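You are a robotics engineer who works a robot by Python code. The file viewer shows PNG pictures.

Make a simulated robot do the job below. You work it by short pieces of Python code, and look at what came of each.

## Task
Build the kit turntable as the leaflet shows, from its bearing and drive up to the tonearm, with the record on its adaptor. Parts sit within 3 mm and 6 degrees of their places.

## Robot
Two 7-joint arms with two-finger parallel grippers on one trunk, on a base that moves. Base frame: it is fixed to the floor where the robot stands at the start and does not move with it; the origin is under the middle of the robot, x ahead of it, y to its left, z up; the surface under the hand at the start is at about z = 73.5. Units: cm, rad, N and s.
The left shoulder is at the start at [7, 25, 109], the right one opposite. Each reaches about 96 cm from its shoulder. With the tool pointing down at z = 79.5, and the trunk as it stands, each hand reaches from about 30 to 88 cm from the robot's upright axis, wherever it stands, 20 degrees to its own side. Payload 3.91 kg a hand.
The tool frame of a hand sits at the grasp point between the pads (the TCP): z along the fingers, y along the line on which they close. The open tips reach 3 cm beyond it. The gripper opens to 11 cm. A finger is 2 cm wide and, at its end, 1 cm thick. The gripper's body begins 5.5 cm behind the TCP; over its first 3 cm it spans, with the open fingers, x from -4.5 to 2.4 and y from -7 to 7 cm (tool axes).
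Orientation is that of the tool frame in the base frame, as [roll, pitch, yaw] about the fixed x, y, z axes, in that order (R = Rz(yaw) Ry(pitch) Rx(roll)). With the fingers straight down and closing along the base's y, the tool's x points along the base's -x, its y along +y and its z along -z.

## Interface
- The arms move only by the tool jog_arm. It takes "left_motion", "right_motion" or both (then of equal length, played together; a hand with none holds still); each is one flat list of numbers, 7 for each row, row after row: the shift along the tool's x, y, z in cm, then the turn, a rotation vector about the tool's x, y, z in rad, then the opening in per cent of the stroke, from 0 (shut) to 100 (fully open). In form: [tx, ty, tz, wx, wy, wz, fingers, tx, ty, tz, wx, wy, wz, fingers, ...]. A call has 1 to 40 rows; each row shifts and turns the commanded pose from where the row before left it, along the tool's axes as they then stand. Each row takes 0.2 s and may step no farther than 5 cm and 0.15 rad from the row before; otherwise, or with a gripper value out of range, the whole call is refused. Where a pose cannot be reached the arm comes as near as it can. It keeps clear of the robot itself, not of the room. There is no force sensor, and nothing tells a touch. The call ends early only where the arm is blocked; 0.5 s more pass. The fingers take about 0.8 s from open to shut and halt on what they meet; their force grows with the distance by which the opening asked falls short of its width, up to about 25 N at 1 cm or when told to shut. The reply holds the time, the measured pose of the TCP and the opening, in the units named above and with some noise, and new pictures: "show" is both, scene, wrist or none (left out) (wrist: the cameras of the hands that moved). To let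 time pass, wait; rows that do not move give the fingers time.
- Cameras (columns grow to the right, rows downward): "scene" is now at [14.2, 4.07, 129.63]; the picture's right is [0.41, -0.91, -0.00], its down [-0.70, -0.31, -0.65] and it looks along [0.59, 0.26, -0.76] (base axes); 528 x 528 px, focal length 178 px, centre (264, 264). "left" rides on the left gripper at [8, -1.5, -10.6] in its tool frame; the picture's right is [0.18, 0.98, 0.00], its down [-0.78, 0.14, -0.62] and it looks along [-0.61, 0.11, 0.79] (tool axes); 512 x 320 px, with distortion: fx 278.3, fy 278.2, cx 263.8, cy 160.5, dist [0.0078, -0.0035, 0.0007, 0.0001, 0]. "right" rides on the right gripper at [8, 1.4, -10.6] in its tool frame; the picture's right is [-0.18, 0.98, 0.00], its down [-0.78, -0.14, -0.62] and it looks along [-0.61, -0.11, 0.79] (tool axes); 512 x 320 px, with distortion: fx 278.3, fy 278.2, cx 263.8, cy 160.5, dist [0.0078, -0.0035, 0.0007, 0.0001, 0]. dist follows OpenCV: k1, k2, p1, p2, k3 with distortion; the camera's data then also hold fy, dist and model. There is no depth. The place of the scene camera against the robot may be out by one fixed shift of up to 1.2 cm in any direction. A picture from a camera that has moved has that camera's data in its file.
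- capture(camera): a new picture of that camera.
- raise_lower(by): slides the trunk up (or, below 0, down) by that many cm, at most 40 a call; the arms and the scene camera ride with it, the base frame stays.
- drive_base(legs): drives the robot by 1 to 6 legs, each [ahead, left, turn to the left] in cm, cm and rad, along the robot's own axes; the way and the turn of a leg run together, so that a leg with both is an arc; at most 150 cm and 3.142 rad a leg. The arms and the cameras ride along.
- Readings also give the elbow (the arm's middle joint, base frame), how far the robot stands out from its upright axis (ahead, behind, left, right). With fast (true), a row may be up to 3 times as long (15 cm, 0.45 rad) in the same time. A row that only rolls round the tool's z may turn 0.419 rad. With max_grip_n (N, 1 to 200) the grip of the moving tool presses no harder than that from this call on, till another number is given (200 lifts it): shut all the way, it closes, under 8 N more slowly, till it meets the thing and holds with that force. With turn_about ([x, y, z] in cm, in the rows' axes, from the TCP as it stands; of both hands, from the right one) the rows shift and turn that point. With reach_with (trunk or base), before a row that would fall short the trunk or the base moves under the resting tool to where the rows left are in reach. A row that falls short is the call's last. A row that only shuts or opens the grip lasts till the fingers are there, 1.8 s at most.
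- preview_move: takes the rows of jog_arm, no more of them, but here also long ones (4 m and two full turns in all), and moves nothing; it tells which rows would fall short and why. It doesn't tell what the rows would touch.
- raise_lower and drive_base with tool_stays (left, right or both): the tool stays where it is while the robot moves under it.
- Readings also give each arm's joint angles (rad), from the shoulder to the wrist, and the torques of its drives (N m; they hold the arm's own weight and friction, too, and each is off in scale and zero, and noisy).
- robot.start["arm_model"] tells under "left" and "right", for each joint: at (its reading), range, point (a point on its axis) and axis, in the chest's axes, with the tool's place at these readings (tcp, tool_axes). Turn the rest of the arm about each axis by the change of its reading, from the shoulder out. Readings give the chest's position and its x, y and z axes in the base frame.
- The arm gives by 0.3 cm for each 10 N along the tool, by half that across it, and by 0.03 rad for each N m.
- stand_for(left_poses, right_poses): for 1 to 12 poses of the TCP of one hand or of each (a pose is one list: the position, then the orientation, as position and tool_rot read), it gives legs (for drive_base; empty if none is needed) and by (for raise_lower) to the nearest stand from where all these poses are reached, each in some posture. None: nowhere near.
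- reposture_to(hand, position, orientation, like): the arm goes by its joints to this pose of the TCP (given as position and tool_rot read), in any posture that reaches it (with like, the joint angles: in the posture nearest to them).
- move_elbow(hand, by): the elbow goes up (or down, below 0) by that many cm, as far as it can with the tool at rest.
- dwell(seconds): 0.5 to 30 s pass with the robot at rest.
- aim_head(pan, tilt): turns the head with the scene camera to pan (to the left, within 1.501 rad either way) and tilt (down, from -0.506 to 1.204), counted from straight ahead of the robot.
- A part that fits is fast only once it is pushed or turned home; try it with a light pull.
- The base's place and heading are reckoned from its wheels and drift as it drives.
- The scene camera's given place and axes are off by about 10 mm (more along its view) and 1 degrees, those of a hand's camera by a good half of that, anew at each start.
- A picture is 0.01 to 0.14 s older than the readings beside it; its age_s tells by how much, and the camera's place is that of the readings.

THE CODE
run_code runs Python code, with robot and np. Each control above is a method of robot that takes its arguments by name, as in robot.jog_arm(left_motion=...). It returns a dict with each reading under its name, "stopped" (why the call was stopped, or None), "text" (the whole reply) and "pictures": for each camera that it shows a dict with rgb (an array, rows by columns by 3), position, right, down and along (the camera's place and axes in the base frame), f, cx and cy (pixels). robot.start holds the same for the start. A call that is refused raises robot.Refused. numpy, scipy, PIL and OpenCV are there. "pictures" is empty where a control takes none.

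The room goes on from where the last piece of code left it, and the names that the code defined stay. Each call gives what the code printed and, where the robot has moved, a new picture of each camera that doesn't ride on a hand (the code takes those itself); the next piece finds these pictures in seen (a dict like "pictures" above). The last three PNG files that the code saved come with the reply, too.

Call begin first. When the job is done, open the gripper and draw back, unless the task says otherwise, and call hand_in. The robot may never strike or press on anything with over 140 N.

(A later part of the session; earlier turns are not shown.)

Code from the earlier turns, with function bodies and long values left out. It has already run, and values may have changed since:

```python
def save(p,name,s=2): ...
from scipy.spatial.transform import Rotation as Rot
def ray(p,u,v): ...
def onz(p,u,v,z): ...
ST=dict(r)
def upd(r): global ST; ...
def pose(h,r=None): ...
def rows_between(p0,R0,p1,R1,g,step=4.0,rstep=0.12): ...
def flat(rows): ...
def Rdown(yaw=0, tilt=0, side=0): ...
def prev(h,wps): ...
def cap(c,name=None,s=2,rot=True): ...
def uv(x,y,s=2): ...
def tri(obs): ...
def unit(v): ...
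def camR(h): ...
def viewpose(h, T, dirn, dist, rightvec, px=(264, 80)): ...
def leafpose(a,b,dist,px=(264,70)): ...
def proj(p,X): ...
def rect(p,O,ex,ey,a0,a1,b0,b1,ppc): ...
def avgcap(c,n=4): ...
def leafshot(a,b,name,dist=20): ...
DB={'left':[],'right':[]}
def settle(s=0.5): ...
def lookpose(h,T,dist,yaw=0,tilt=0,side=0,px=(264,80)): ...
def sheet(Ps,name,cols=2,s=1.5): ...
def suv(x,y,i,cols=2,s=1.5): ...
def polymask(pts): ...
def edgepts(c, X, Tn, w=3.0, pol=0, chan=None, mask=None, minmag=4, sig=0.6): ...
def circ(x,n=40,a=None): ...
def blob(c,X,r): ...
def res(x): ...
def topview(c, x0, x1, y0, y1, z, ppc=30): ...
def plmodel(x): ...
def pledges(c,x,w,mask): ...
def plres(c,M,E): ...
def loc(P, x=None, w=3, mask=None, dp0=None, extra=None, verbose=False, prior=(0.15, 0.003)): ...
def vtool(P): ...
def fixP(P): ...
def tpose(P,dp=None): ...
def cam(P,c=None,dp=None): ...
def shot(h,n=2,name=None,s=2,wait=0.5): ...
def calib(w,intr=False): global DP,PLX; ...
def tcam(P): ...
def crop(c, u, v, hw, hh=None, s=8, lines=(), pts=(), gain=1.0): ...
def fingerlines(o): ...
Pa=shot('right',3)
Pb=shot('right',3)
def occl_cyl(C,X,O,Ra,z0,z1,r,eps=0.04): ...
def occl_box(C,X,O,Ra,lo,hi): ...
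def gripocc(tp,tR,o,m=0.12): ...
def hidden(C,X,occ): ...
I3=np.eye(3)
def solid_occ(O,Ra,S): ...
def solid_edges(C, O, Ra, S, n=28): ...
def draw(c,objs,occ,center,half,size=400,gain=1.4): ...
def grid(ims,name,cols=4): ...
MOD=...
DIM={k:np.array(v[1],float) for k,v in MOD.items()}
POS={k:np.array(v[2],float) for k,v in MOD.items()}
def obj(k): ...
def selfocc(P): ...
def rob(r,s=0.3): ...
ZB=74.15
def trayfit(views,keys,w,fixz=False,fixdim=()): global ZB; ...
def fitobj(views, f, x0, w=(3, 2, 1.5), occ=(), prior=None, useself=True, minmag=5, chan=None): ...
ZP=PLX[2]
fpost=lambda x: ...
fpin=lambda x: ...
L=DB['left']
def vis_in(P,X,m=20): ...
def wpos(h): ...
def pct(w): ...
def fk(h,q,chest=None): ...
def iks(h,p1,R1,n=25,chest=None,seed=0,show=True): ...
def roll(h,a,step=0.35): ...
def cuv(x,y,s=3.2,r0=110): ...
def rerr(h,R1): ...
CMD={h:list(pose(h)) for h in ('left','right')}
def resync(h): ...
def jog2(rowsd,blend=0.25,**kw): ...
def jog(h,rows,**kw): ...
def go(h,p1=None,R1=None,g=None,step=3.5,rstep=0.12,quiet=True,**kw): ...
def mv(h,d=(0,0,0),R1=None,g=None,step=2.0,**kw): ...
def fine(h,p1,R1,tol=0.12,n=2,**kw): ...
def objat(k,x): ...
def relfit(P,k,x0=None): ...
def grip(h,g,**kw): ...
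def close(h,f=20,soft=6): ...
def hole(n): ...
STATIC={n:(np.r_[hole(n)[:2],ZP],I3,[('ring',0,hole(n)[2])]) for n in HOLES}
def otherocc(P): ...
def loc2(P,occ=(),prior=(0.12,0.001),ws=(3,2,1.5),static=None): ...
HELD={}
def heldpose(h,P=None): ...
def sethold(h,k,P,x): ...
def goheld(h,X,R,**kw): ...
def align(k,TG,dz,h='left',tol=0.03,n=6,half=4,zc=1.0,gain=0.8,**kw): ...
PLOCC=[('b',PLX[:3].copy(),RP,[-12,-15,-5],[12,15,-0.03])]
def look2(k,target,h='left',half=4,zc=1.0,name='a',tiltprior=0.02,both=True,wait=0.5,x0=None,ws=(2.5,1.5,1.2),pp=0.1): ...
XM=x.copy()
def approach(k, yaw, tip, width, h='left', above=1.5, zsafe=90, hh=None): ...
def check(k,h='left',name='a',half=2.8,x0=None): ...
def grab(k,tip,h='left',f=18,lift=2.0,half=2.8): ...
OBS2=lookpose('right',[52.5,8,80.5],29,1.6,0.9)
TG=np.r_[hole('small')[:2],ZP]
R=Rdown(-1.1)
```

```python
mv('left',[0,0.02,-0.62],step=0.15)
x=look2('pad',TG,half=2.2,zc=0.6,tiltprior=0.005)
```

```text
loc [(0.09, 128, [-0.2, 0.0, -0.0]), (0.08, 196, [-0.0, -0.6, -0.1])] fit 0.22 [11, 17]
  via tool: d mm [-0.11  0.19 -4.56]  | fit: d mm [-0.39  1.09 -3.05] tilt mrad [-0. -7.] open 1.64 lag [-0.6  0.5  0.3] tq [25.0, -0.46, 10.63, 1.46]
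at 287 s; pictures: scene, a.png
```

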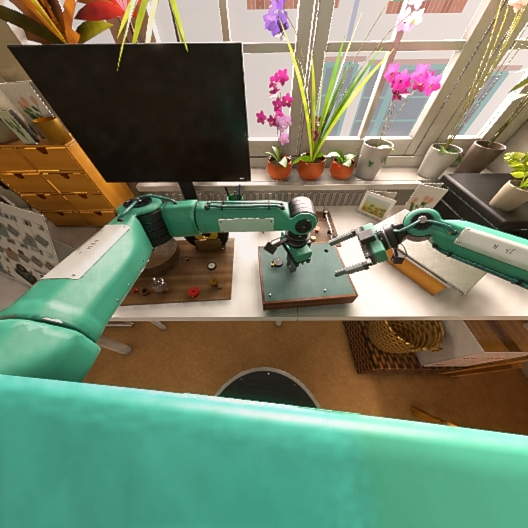

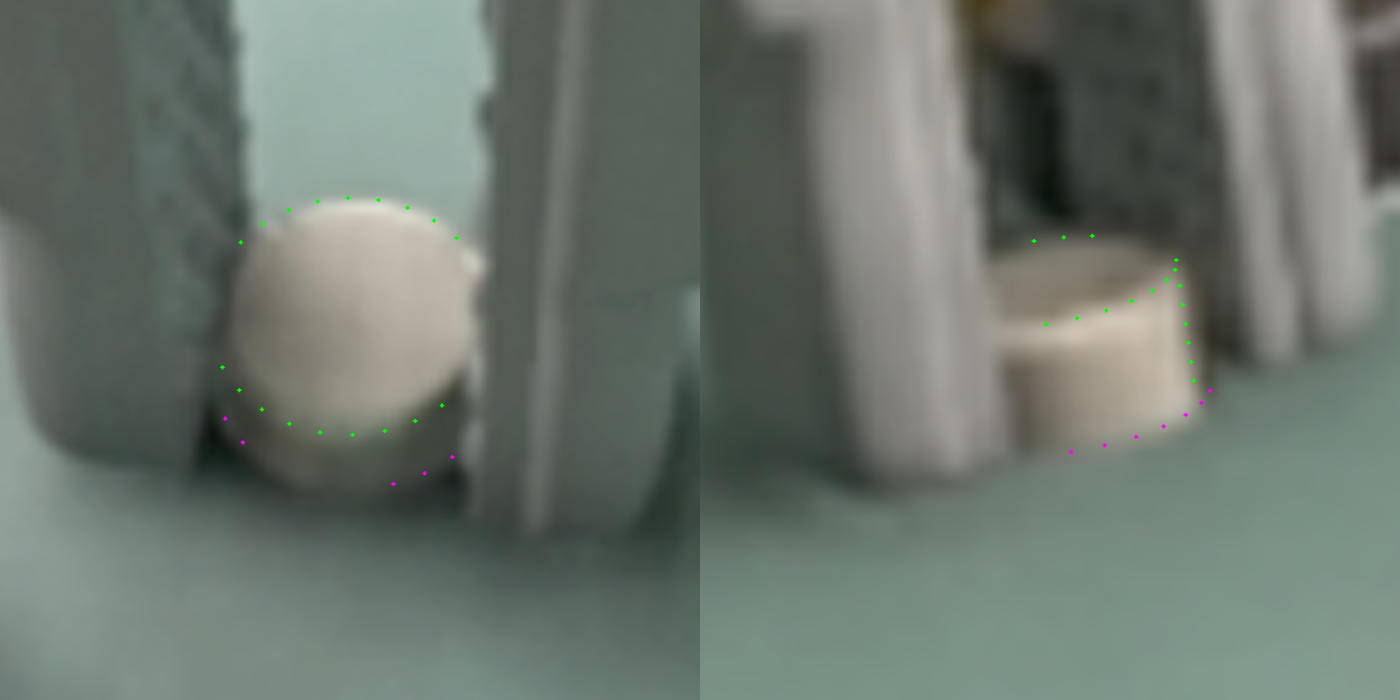

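```python
grip('left',pct(2.3),max_grip_n=6); settle(0.8)
mv('left',[0,0,5],step=1.2)
p,R=lookpose('left',np.r_[TG[:2],ZP],22,-1.1,-0.1,px=(264,40)); print(p)
go('left',p,R,g=100)
P=shot('left',3); loc2(P); c=cam(P); u,v=proj(c,TG)[0]; hx=hole('small')
ls=[circ([hx[0],hx[1],ZP-dz,r_],a=np.linspace(0,6.283,60))[0] for dz,r_ in ((0,hx[2]),(1.9,0.82))]
grid([crop(c,u,v,25,25,12,ls,gain=2),crop(c,u,v,25,25,12,gain=2)],'a',2); print(c['position']-TG)
```

```text
[54.636  4.972 89.978]
[-3.216  2.906 22.48 ]
at 291 s; pictures: scene, a.png
```

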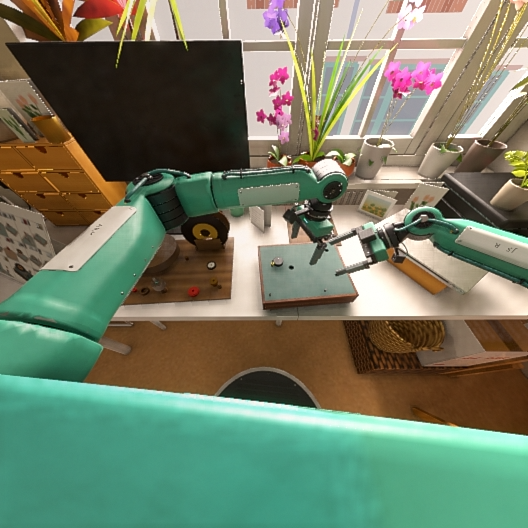

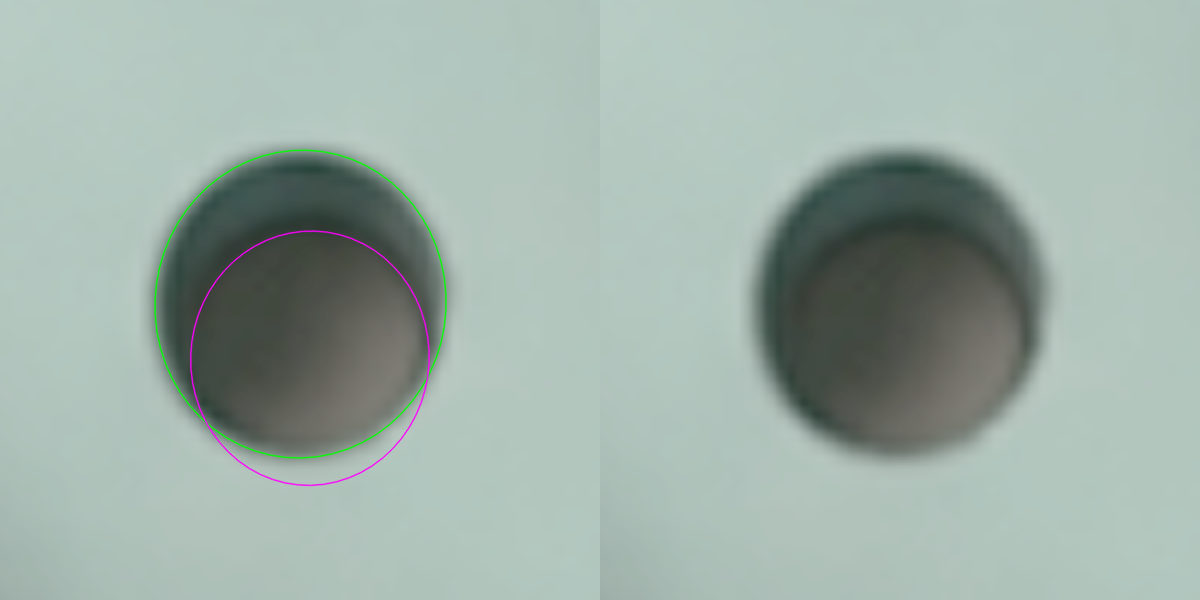

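```python
def discR(yaw,lean): return Rot.from_euler('z',yaw).as_matrix()@Rot.from_euler('y',-np.pi/2+lean).as_matrix()  # local z -> toward the robot
frec=lambda x:(x[:3],discR(x[3],x[4]),[('ring',0,x[5]),('ring',0,x[6]),('ring',0,x[7])])
RV=[Pa,Pb,L[1],L[2],L[3],L[4],L[6],L[15],L[38],L[39],L[41],L[42]]
RACKOCC=[('b',np.array([63.86,40.88,ZB]),Rot.from_euler('z',0.12).as_matrix(),[-0.9,-5,0],[-0.2,5,5.3])]
REC=fitobj(RV,frec,[63.86,40.88,82.95,0.12,0,1.9,4.5,8.75],w=(5,3,2),occ=RACKOCC); print(REC,fitobj.info)
grid([draw(cam(P),[frec(REC)],RACKOCC+selfocc(P),REC[:3],11) for P in (Pa,Pb,L[1],L[3],L[6],L[38],L[41],DB['right'][22])],'a')
```

```text
[63.669 40.908 82.981  0.146  0.     1.866  4.525  8.762] {'med': 0.29024487453299913, 'n': [55, 36, 22, 8, 17, 23, 43, 45, 43, 7, 35, 10], 'sd': array([0.007, 0.004, 0.006, 0.002, 0.003, 0.005, 0.006, 0.009])}
at 291 s; pictures: a.png
```

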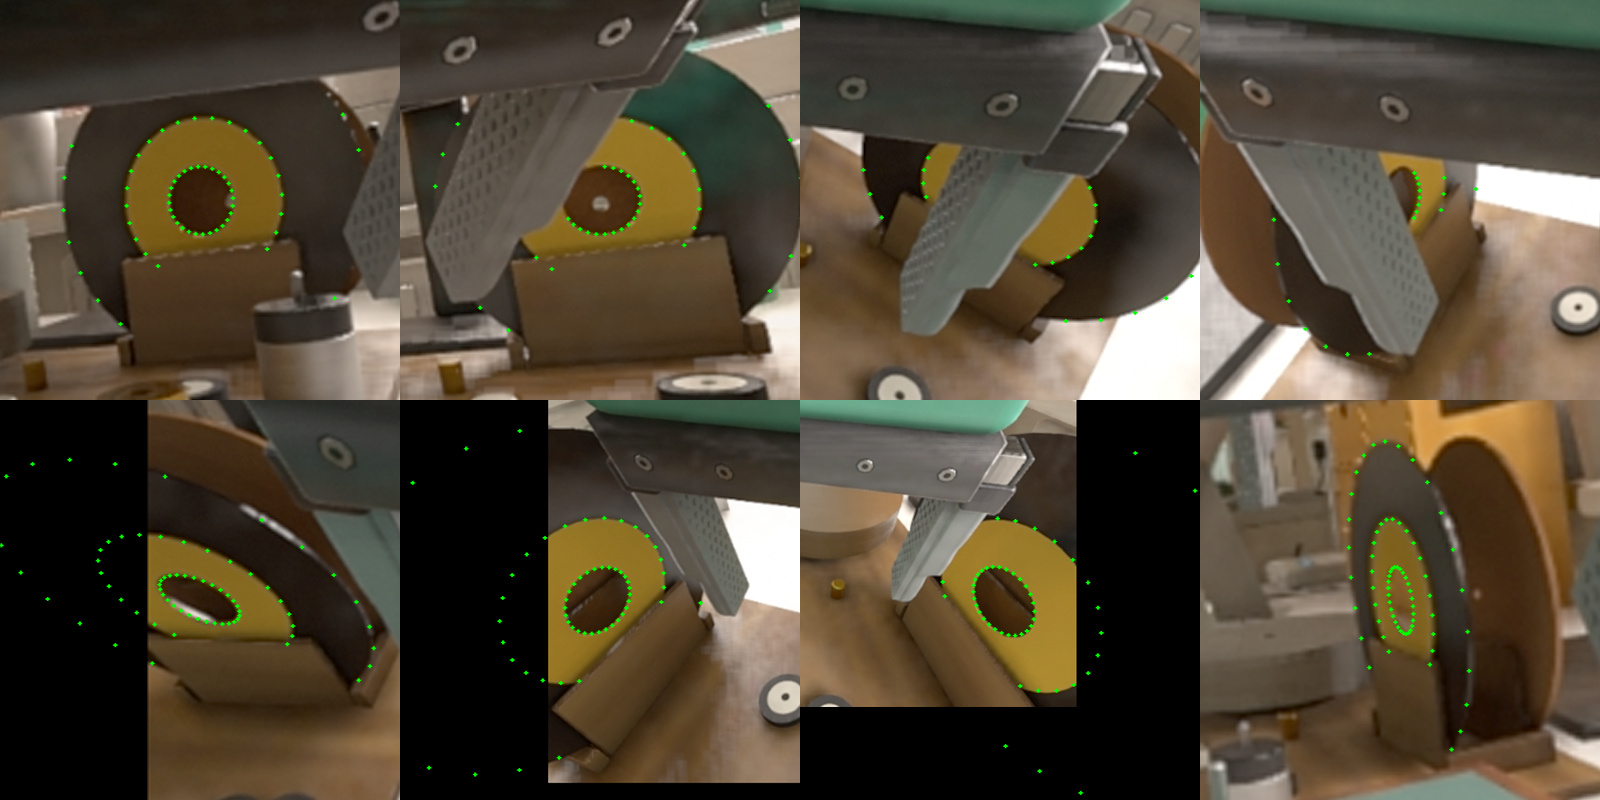

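```python
def approach(k,yaw,tip,width,h='left',above=1.5,zsafe=90,tilt=0,high=None):
    R=Rdown(yaw,tilt); p=CMD[h][0].copy(); G=np.r_[POS[k],ZB+tip]-3*R[:,2]
    if p[2]<zsafe-0.1: go(h,[p[0],p[1],zsafe])
    go(h,np.r_[G[:2],max(zsafe,p[2])],R,g=pct(width))
    go(h,G+[0,0,above+1.5],R); go(h,G+[0,0,above],R,step=0.8)
    return check(k,h)
def check(k,h='left',name='a',half=2.8,x0=None):
    P=shot(h,2); x=fitobj([P],lambda x:objat(k,x),np.r_[POS[k],ZB] if x0 is None else x0,prior=[.2,.2,.02]); tp,tR=tpose(P); tip=tp+3*tR[:,2]
    print(k,'seen at',x,'rel to tips (mm)',((x-tip)*10).round(1),'med',round(fitobj.info['med'],2),'cmd-read',((CMD[h][0]-tp)*10).round(1),'open',P['open'])
    S=MOD[k][0](DIM[k]); zt=max(s[2] for s in S if s[0].startswith('cyl'))
    check.im=draw(cam(P),[objat(k,x)],selfocc(P),x+[0,0,zt/2],half,600)
    if name: grid([check.im],name,1)
    check.P=P; check.d=x-tip; check.x=x
    return x
def grab(k,tip,h='left',f=18,lift=2.0,half=2.8):
    d=check.d; mv(h,[d[0]*0.8,d[1]*0.8,d[2]+tip],step=0.5)
    x=check(k,h,None,half); ims=[check.im]; d=check.d
    if abs(d[1])>0.1 or abs(d[0])>0.15 or abs(d[2]+tip)>0.12:
        mv(h,np.array([d[0],d[1],d[2]+tip])*0.7); x=check(k,h,None,half)
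    close(h,f); tR=pose(h)[1]; x=x-tR[:,1]*(check.d@tR[:,1])
    x=check(k,h,None,half,x0=np.r_[x[:2],ZB]); ims.append(check.im); sethold(h,k,check.P,x)
    mv(h,[0,0,lift],step=0.5)
    P=shot(h,2); x0=heldpose(h,P); x=fitobj([P],lambda x:objat(k,x),x0,prior=[.1,.1,.03]); print('after lift: shift mm',((x-x0)*10).round(2),P['open'])
    S=MOD[k][0](DIM[k]); zt=max(s[2] for s in S if s[0].startswith('cyl'))
    ims.append(draw(cam(P),[objat(k,x)],selfocc(P),x+[0,0,zt/2],half,600)); grid(ims,'a',3)
go('left',[52,25,93],Rdown(-0.3,0.1))
x=approach('pulley',0.146,0.6,2.0,tilt=0.25,above=5.0,zsafe=93)
save(np.ascontiguousarray(check.P['rgb'][::-1,::-1]),'b.png',2)
```

```text
pulley seen at [57.188 48.704 74.215] rel to tips (mm) [  0.9   0.  -57.4] med 0.27 cmd-read [ 0.4  0.2 -1.2] open 2.0
at 299 s; pictures: scene, a.png, b.png
```

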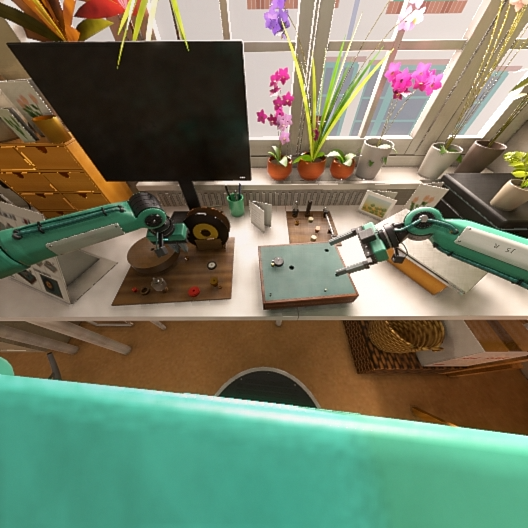

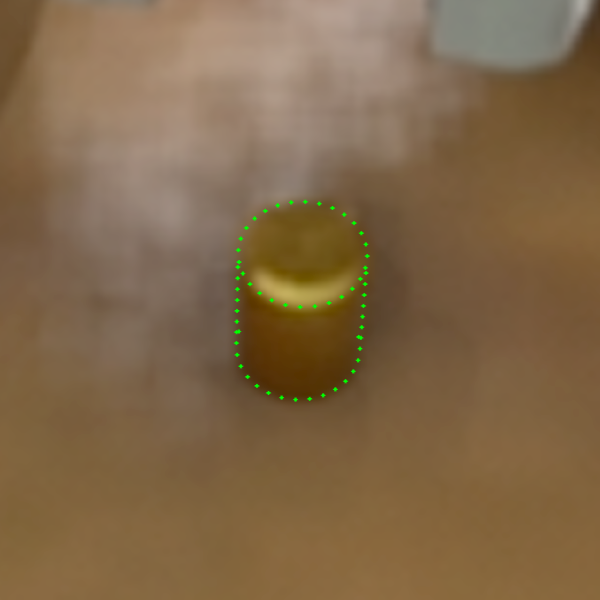

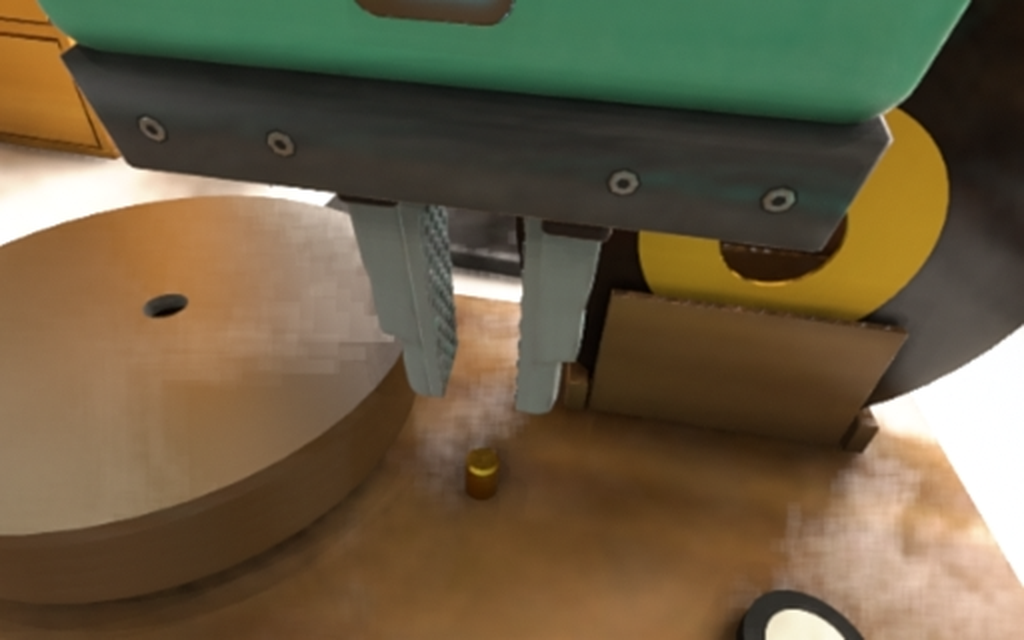

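```python
mv('left',[0.05,0,-3.7],step=1); check('pulley',name=None,half=2)
grab('pulley',0.65,half=2,f=16)
```

```text
pulley seen at [57.172 48.707 74.214] rel to tips (mm) [ -0.3   0.5 -19.3] med 0.35 cmd-read [-0.1  0.6 -0.1] open 2.0
pulley seen at [57.322 48.739 74.214] rel to tips (mm) [ 1.1 -0.4 -7.3] med 0.49 cmd-read [-0.4 -0.2 -0.8] open 2.0
closed 1.12 1.11
pulley seen at [57.408 48.655 74.214] rel to tips (mm) [ 2.4 -0.5 -7.3] med 0.59 cmd-read [ 0.1  0.5 -0.8] open 1.11
held [-0.042 -0.084  3.761]
after lift: shift mm [-0.26 -0.16 -0.03] 1.11
at 307 s; pictures: scene, a.png
```

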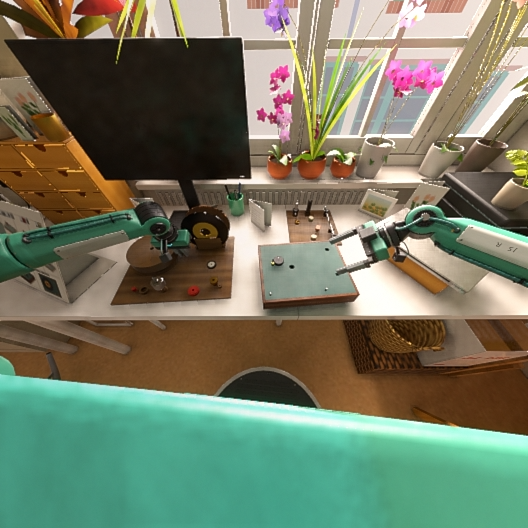

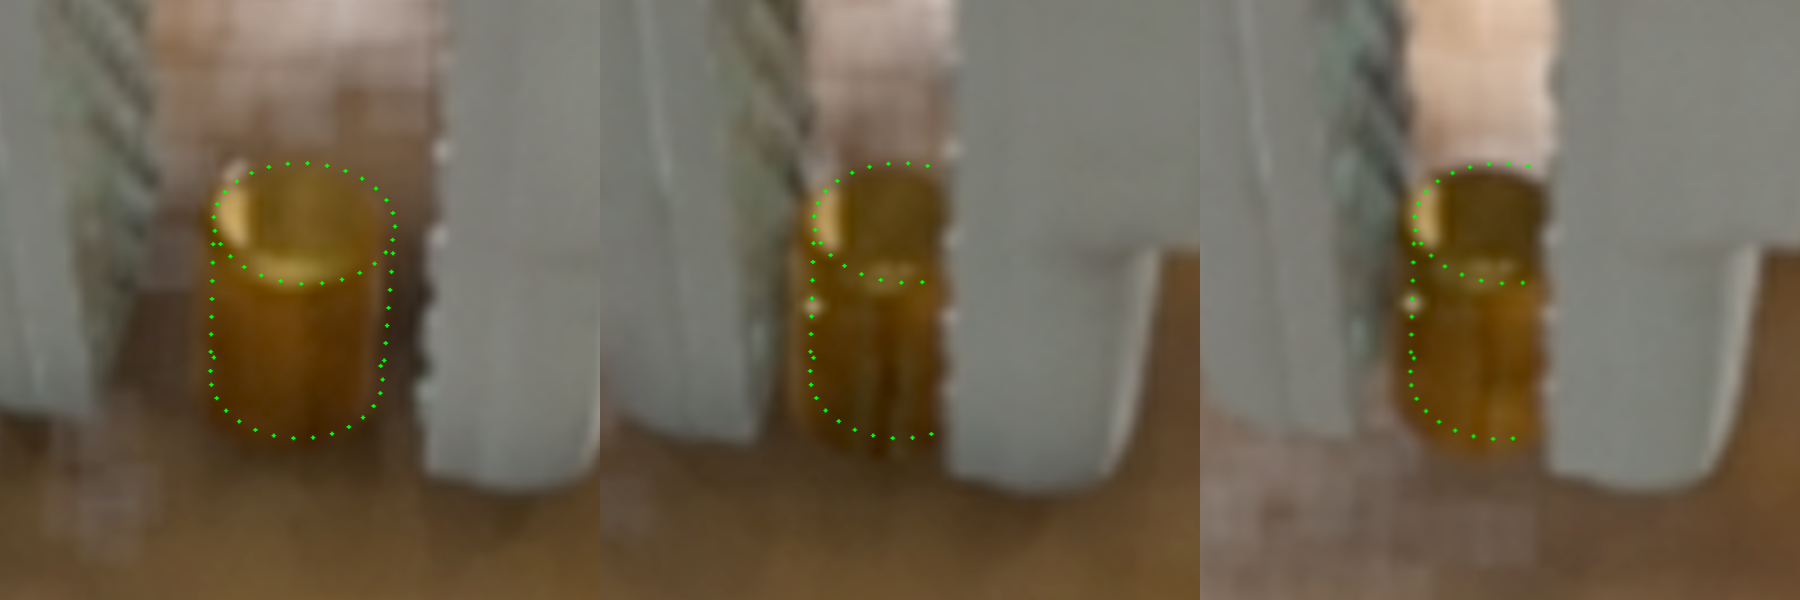

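```python
def solid_edges(C,O,Ra,S,n=28):
    c=Ra.T@(C-O); a0=np.arctan2(c[1],c[0]); dist=np.hypot(c[0],c[1]); Xs=[];Ts=[]
    a=np.arange(n)*2*np.pi/n+a0
    for s in S:
        if s[0].startswith('cyl'):
            _,z0,z1,r=s
            for z in {'cyl':(z0,z1),'cyl_s':(),'cyl_t':(z1,),'cyl_b':(z0,)}[s[0]]:
                X,T=circ([0,0,z,r],a=a); Xs.append(X);Ts.append(T)
            da=np.arccos(min(r/dist,1)); zz=z0+(z1-z0)*np.linspace(0.15,0.85,7)
            for sg in(-1,1):
                Xs.append(np.c_[np.full(7,r*np.cos(a0+sg*da)),np.full(7,r*np.sin(a0+sg*da)),zz]);Ts.append(np.tile([0,0,sg],(7,1)))
        elif s[0]=='ring':
            X,T=circ([0,0,s[1],s[2]],a=a if len(s)<4 else np.arange(s[3])*2*np.pi/s[3]+a0); Xs.append(X);Ts.append(T)
        elif s[0] in('far','near'):
            X,T=circ([0,0,s[1],s[2]],a=a0+(np.pi if s[0]=='far' else 0)+np.linspace(-1,1,s[3] if len(s)>3 else 9)); Xs.append(X);Ts.append(T)
        elif s[0]=='line':
            A,B=np.array(s[1],float),np.array(s[2],float); k=s[3] if len(s)>3 else 7
            Xs.append(A+(B-A)*np.linspace(0.15,0.85,k)[:,None]);Ts.append(np.tile(unit(B-A),(k,1)))
    if not Xs: return np.zeros((0,3)),np.zeros((0,3))
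    return O+np.vstack(Xs)@Ra.T,np.vstack(Ts)@Ra.T
HELD['left']=('pulley',np.array([0.06,0,3.8]),HELD['left'][2])
mv('left',[0,0,4],step=1); mv('left',[-2,0,10]); 
TG=np.r_[XM[:2],XM[2]+4.13]; print(TG)
R=Rdown(-1.35,0.25); goheld('left',TG+[0,0,8],R)
OBS3=lookpose('right',[54.2,12.7,82],27,1.6,0.95); print(OBS3[0]); go('right',*OBS3)
goheld('left',TG+[0,0,2.5],R,step=1.5)
P=shot('left',3); Q=shot('right',3,wait=0); x0=heldpose('left',P)
for V_ in (P,Q): loc2(V_,solid_occ(*objat('pulley',x0)))
x0=heldpose('left',P); print(x0-TG)
grid([draw(cam(V_),[objat('pulley',x0),STATIC['motor']],gripocc(*tpose(P),1.15),x0+[0,0,-0.3],2.5,800) for V_ in (P,Q)],'a',2)
```

```text
[54.212 12.672 80.781]
[54.218 -0.159 88.911]
[-0.075 -0.125  2.545]
at 316 s; pictures: scene, a.png
```

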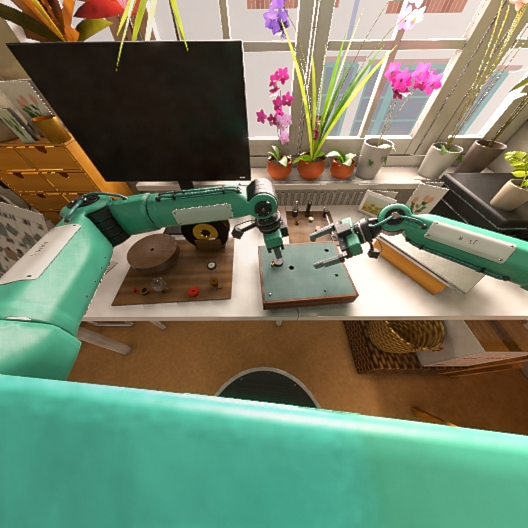

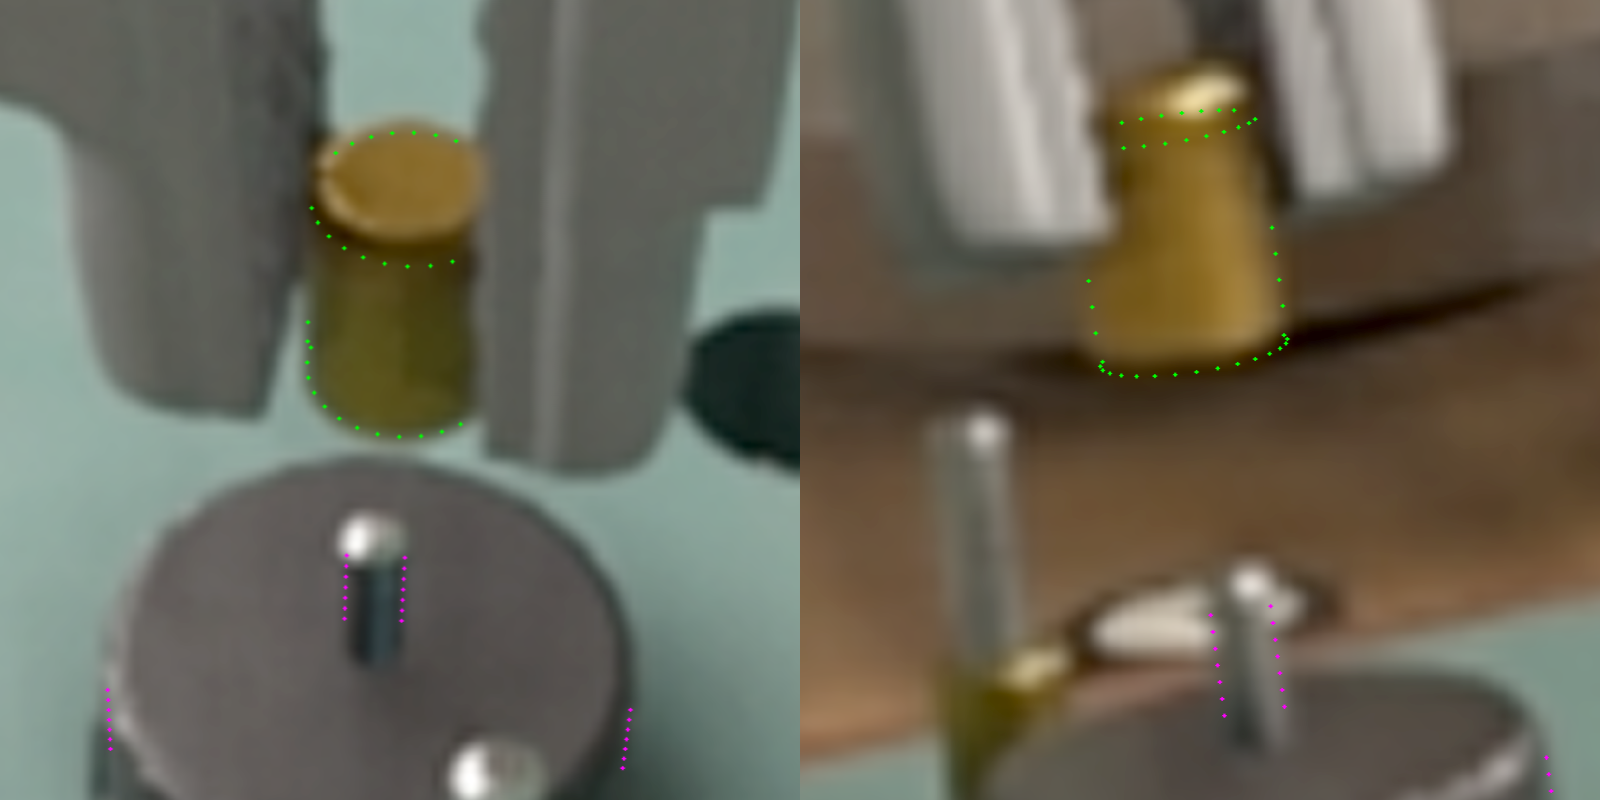

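```python
MOD['pulley']=(lambda d:[('cyl_b',0,d[1]-0.1,d[0]),('far',d[1],d[0]-0.09),('occ',0,d[1]-0.02,d[0]-0.09)],None,None)
DIM['pulley']=np.array([0.6,1.6])
gocc=gripocc(*tpose(P),1.18,0.1)
f=lambda x:(x[:3],I3,MOD['pulley'][0](x[3:5]))
x=fitobj([P,Q],f,np.r_[x0+[0,0.05,0.08],0.6,1.6],w=(2,1.5,1.2),occ=gocc,useself=False,chan=[1,0.3,-1.3],prior=[.1,.1,.1,.01,.1]); print(x,x[:3]-x0,fitobj.info)
fsh=lambda x:(np.r_[x[:2],TG[2]],I3,[('cyl_s',0,1.15,x[2])])
xs=fitobj([P,Q],fsh,[TG[0],TG[1],0.2],w=(1.5,1.2),prior=[.05,.05,.02]); print(xs,fitobj.info)
fm=lambda x:(np.r_[x[:3]],I3,[('cyl_s',-1.05,-0.15,x[3]),('far',0,x[3]-0.09,15)])
xm=fitobj([P,Q],fm,[TG[0],TG[1],ZP+1.2,1.78],w=(1.5,1.2),prior=[.05,.05,.05,.02]); print(xm,fitobj.info)
grid([draw(cam(V_),[f(x),fsh(xs),fm(xm)],gocc,x0+[0,0,-0.6],2.8,800) for V_ in (P,Q)],'a',2)
```

```text
[54.09  12.623 83.406  0.588  1.548] [-0.047  0.076  0.08 ] {'med': 0.20724660983851292, 'n': [25, 33], 'sd': array([0.013, 0.015, 0.012, 0.009, 0.019])}
[54.22  12.66   0.207] {'med': 0.11809434873051294, 'n': [13, 12], 'sd': array([0.014, 0.036, 0.01 ])}
[54.209 12.641 80.788  1.774] {'med': 0.10190948708589147, 'n': [24, 21], 'sd': array([0.011, 0.016, 0.013, 0.01 ])}
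at 316 s; pictures: a.png
```

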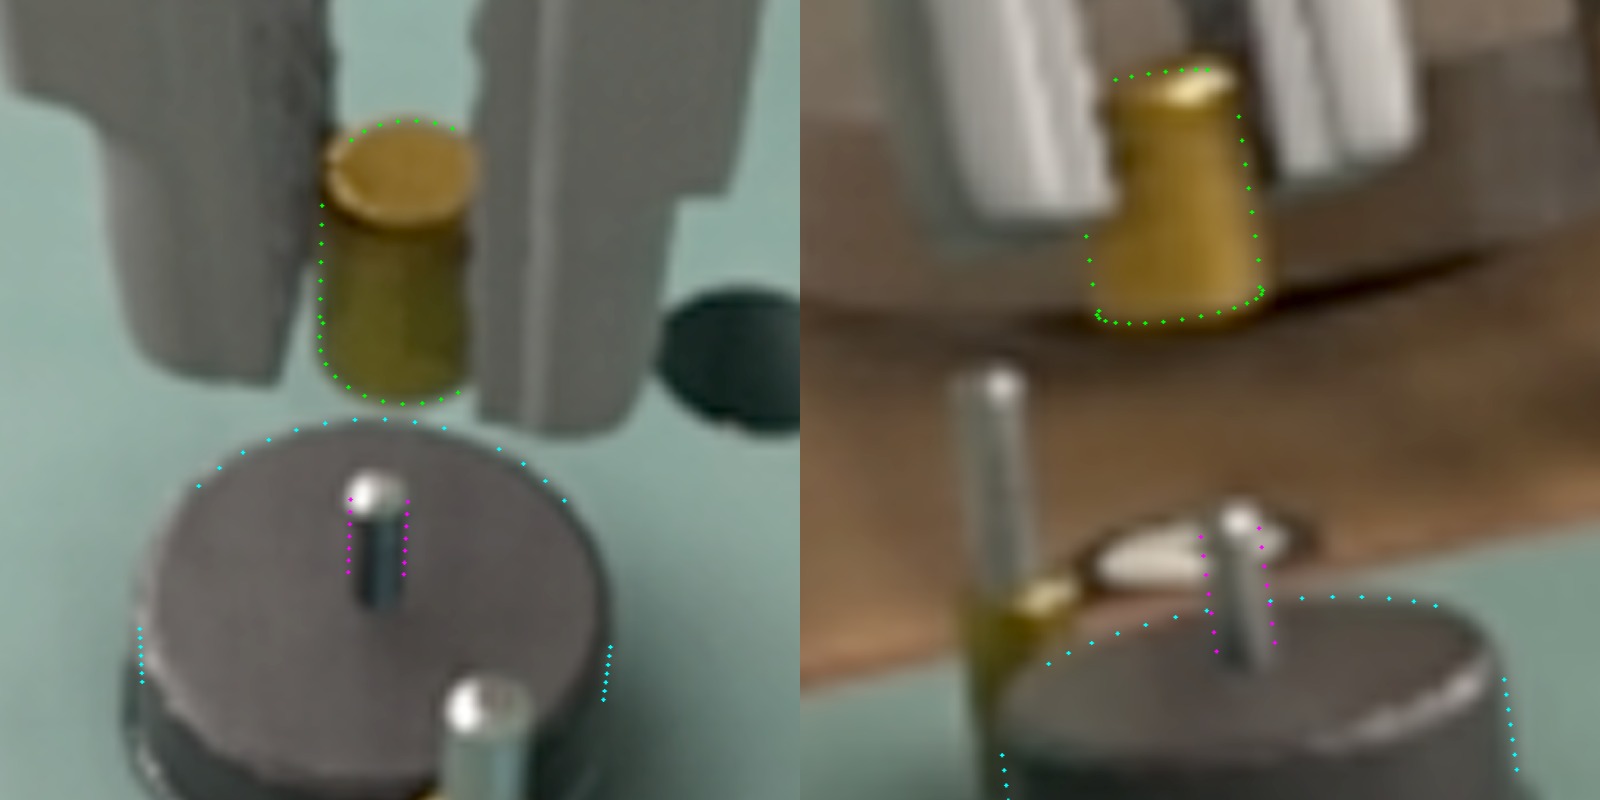

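```python
CHAN={'pulley':[1,0.3,-1.3],'bush':[1,0.3,-1.3],'cap':[1.4,-1,-0.4],'adaptor':[1.4,-1,-0.4]}
def look2(k,target,h='left',half=4,zc=1.0,name='a',tiltprior=0.02,both=True,wait=0.5,x0=None,ws=(2.5,1.5,1.2),pp=0.1,occx=()):
    o='right' if h=='left' else 'left'
    P=shot(h,2,wait=wait); V=[P]
    if both: V.append(shot(o,2,wait=0))
    xi=heldpose(h,P) if x0 is None else np.array(x0[:3])
    occ=solid_occ(*objat(k,xi))+list(occx)
    for Q in V: loc2(Q,occ)
    tp,tR=tpose(P); t0=np.zeros(2)
    if x0 is None:
        xi=heldpose(h,P); t0=(tR@HELD[h][2])[:,2]; t0=np.array([-t0[1],t0[0]])
    socc=sum([solid_occ(*o_) for o_ in STATIC.values()],[])+gripocc(tp,tR,P['open']+0.06,0.12)+PLOCC+list(occx)
    x=fitobj(V,lambda x:objat(k,x),np.r_[xi,t0],w=ws,occ=socc,prior=[pp,pp,pp,tiltprior,tiltprior],chan=CHAN.get(k))
    print('loc',[(round(Q['res'],2),Q['n'],(Q['dp'][:3]*10).round(1).tolist()) for Q in V],'fit',round(fitobj.info['med'],2),fitobj.info['n'])
    print('  via tool: d mm',((xi-target)*10).round(2),' | fit: d mm',((x[:3]-target)*10).round(2),'tilt mrad',(x[3:]*1e3).round(0),'open',P['open'],'lag',((tp-CMD[h][0])*10).round(1),'tq',ST[h+'_joint torques'][:4])
    ims=[draw(cam(Q),[objat(k,x)]+list(STATIC.values()),socc+selfocc(Q),x[:3]+[0,0,zc],half,700) for Q in V]
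    if name: grid(ims,name,2)
    look2.V=V; look2.x0=xi
    return x
DIM['pulley']=np.array([0.595,1.56]); sethold('left','pulley',P,x[:3])
TG=np.array([54.215,12.66,80.79]); XM[:2]=TG[:2]
STATIC['motor']=(TG.copy(),I3,[('occ',-1.2,-0.02,1.76),('cyl_s',-1.05,-0.15,1.774),('far',0,1.684,15),('cyl_s',0,1.15,0.205)])
mv('left',[0.11,0.03,-1.15],step=0.4)
x=align('pulley',TG,1.42,half=2.2,zc=0.2,tiltprior=0.005,tol=0.025,n=8)
```

```text
held [ 0.122 -0.029  3.702]
loc [(0.12, 188, [0.2, -0.3, 1.0]), (0.09, 211, [1.2, -0.4, -0.3])] fit 0.19 [22, 25]
  via tool: d mm [-0.19  0.35 14.18]  | fit: d mm [-0.51  0.48 14.  ] tilt mrad [0. 0.] open 1.11 lag [-0.7 -0.3  0. ] tq [25.01, 0.16, 10.9, 1.51]
loc [(0.1, 192, [0.2, -0.2, -0.2]), (0.09, 210, [1.1, -0.4, -0.3])] fit 0.21 [22, 25]
  via tool: d mm [ 0.65  0.65 14.3 ]  | fit: d mm [ 0.3   0.83 14.14] tilt mrad [ 0. -0.] open 1.11 lag [-0.3  0.4  0.1] tq [24.9, 0.99, 10.44, 2.07]
loc [(0.11, 194, [-0.2, 0.0, -0.2]), (0.09, 210, [1.2, -0.4, -0.3])] fit 0.18 [22, 25]
  via tool: d mm [ 0.6  -0.15 14.41]  | fit: d mm [ 0.25  0.05 14.25] tilt mrad [ 0. -0.] open 1.11 lag [-0.1  0.3  0.3] tq [25.17, -0.06, 10.67, 1.77]
loc [(0.12, 193, [-0.2, 0.0, -0.3]), (0.08, 208, [1.2, -0.4, -0.3])] fit 0.2 [22, 25]
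  via tool: d mm [ 0.55 -0.17 14.38]  | fit: d mm [ 0.22  0.1  14.28] tilt mrad [ 0. -1.] open 1.11 lag [0.1 0.3 0.2] tq [24.5, 0.66, 10.67, 1.09]
at 320 s; pictures: scene, a.png
```

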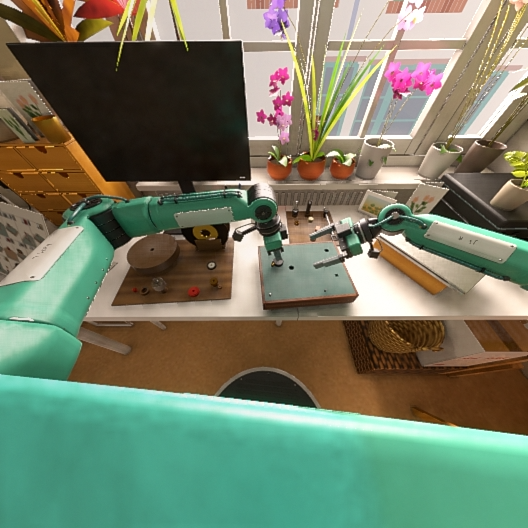

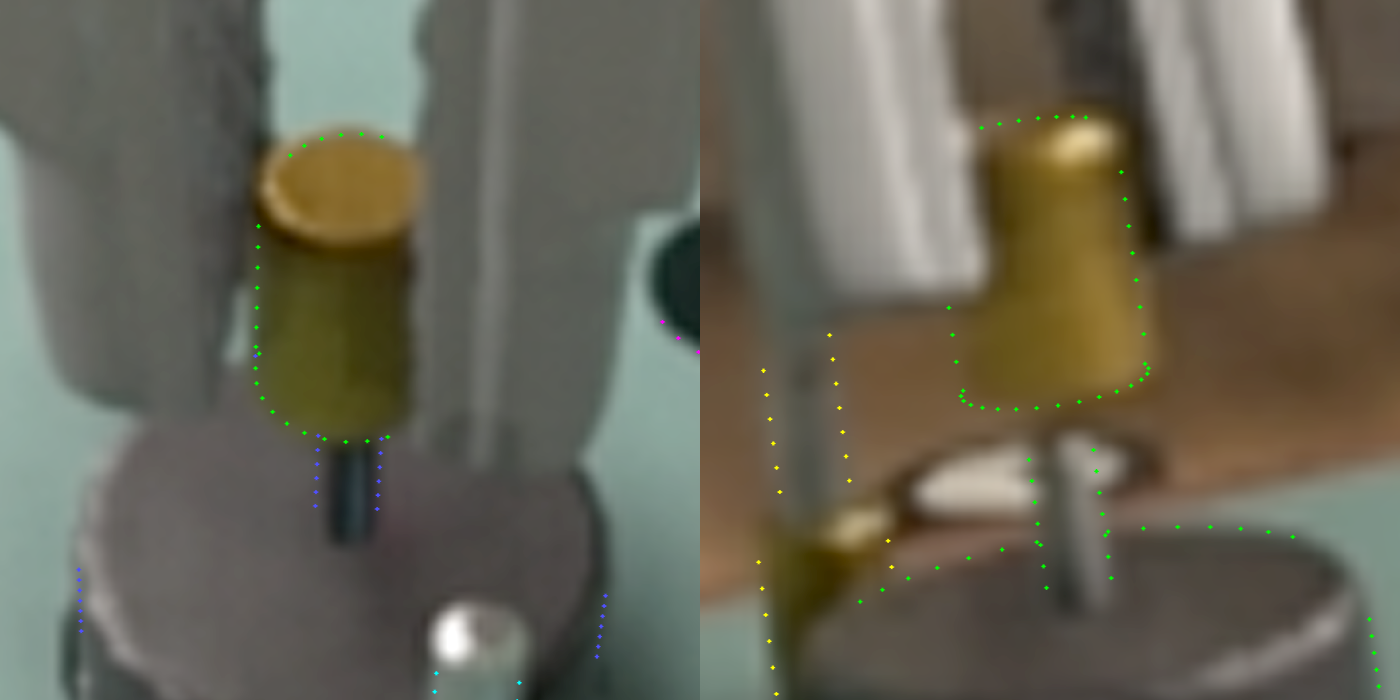

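```python
mv('left',[-0.01,0,-0.5],step=0.125)
x=look2('pulley',TG,half=2.2,zc=0.4,tiltprior=0.02)
```

```text
loc [(0.13, 174, [0.6, -0.5, 0.0]), (0.09, 201, [1.1, -0.3, -0.3])] fit 0.12 [23, 24]
  via tool: d mm [0.84 0.43 8.81]  | fit: d mm [0.41 1.03 9.15] tilt mrad [-4.  4.] open 1.11 lag [ 0.5  0.9 -0.3] tq [25.27, 0.97, 10.75, 1.5]
at 322 s; pictures: scene, a.png
```

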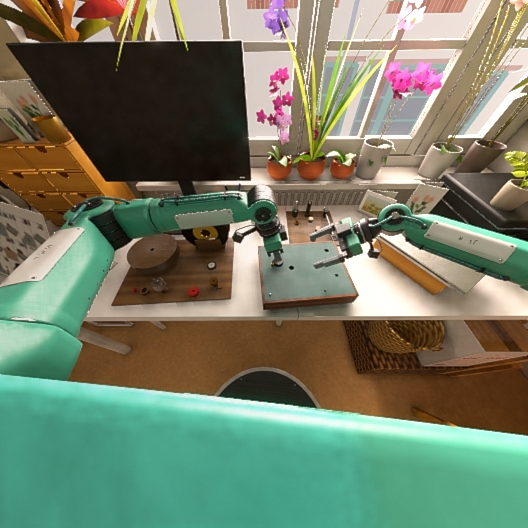

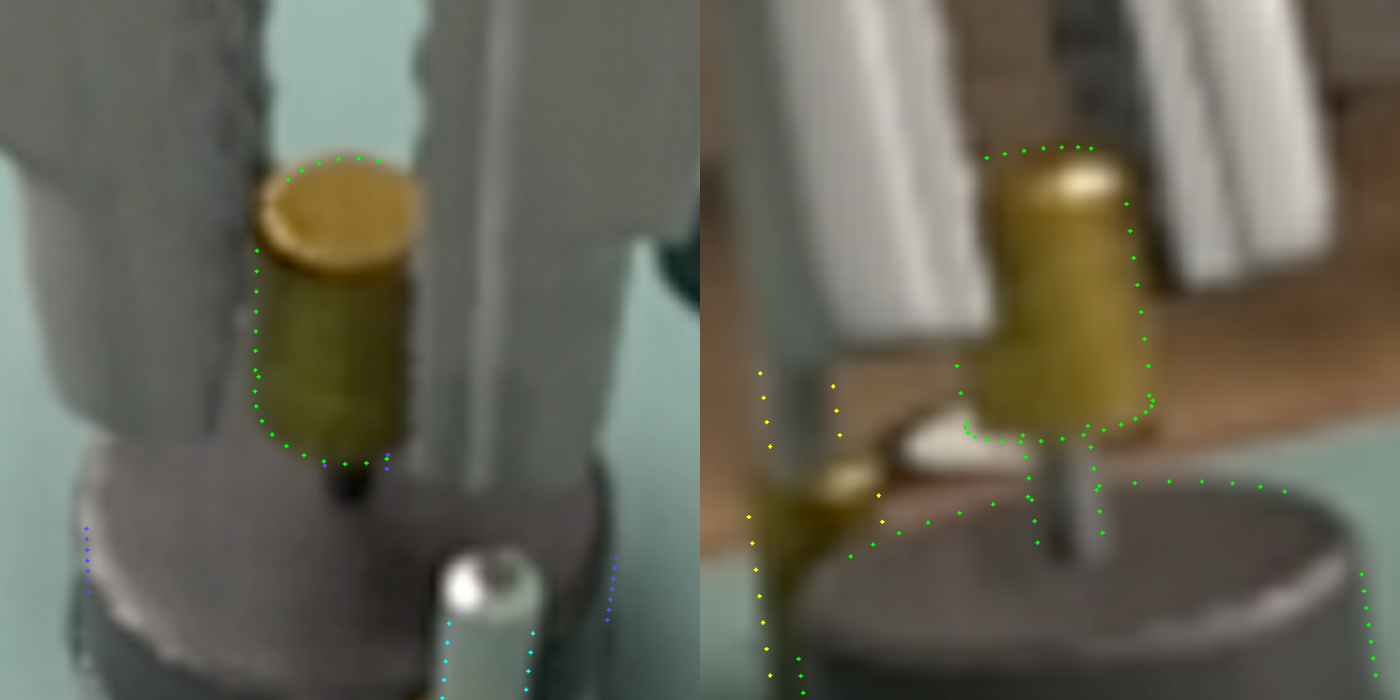

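```python
mv('left',[-0.02,-0.05,-0.6],step=0.15)
x=look2('pulley',TG,half=2.2,zc=0.6)
mv('left',[0,0,-0.42],step=0.14)
x=look2('pulley',TG,half=2.2,zc=0.6)
```

```text
loc [(0.15, 168, [0.2, -0.4, 0.2]), (0.09, 188, [1.1, -0.3, -0.3])] fit 0.19 [10, 24]
  via tool: d mm [ 0.12 -0.52  2.94]  | fit: d mm [-0.1  -0.14  3.07] tilt mrad [-3.  3.] open 1.11 lag [-0.1  0.5 -0.2] tq [25.36, 0.19, 10.66, 1.62]
loc [(0.13, 165, [-0.3, -0.3, -0.3]), (0.09, 183, [1.2, -0.3, -0.3])] fit 0.24 [7, 23]
  via tool: d mm [ 0.15 -0.23  0.55]  | fit: d mm [-0.15  0.35  0.87] tilt mrad [-6.  2.] open 1.11 lag [-0.1  0.8  1.6] tq [22.98, 0.43, 8.73, 2.18]
at 325 s; pictures: scene, a.png
```

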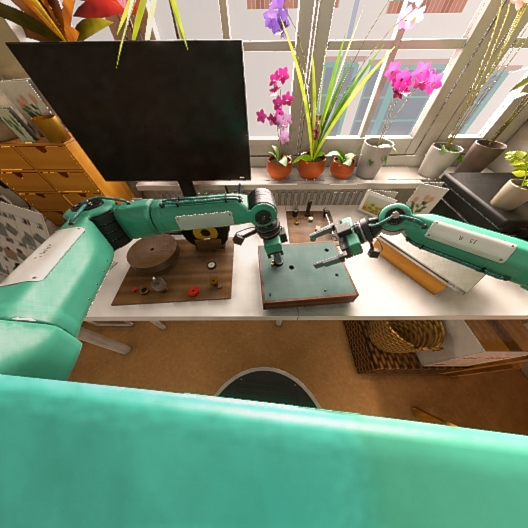

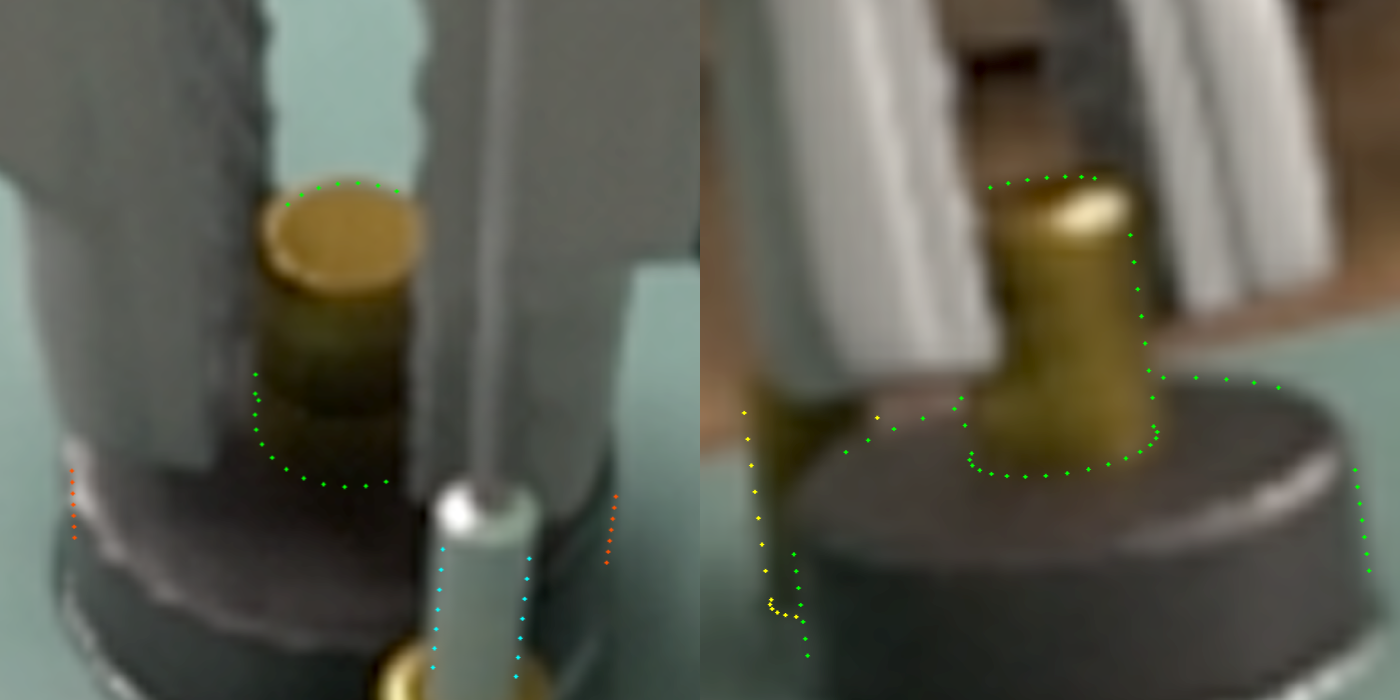

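```python
mv('left',[0,0,0.12]); grip('left',pct(1.8),max_grip_n=6); settle(); mv('left',[0,0,3],step=0.8)
x=look2('pulley',TG,half=2.5,zc=0.6,x0=TG+[0,0,0.05],name='b'); XP=x.copy()
STATIC['motor']=(np.r_[XP[:2],TG[2]],I3,[('occ',-1.2,-0.02,1.76),('cyl_s',-1.05,-0.15,1.774),('far',0,1.684,15),('occ',0,1.65,0.62)])
x=approach('bush',0,2.0,4.0,zsafe=91)
```

```text
loc [(0.12, 182, [0.3, -0.1, 0.3]), (0.1, 202, [1.1, -0.3, -0.3])] fit 0.33 [23, 28]
  via tool: d mm [0.  0.  0.5]  | fit: d mm [0.13 0.55 1.51] tilt mrad [-4.  9.] open 1.82 lag [ 1.   0.9 -0.2] tq [24.16, 0.46, 10.56, 1.43]
bush seen at [46.623 34.586 74.221] rel to tips (mm) [  0.4  -1.2 -34.9] med 0.19 cmd-read [-0.7 -0.8  0.3] open 4.02
at 335 s; pictures: scene, b.png, a.png
```

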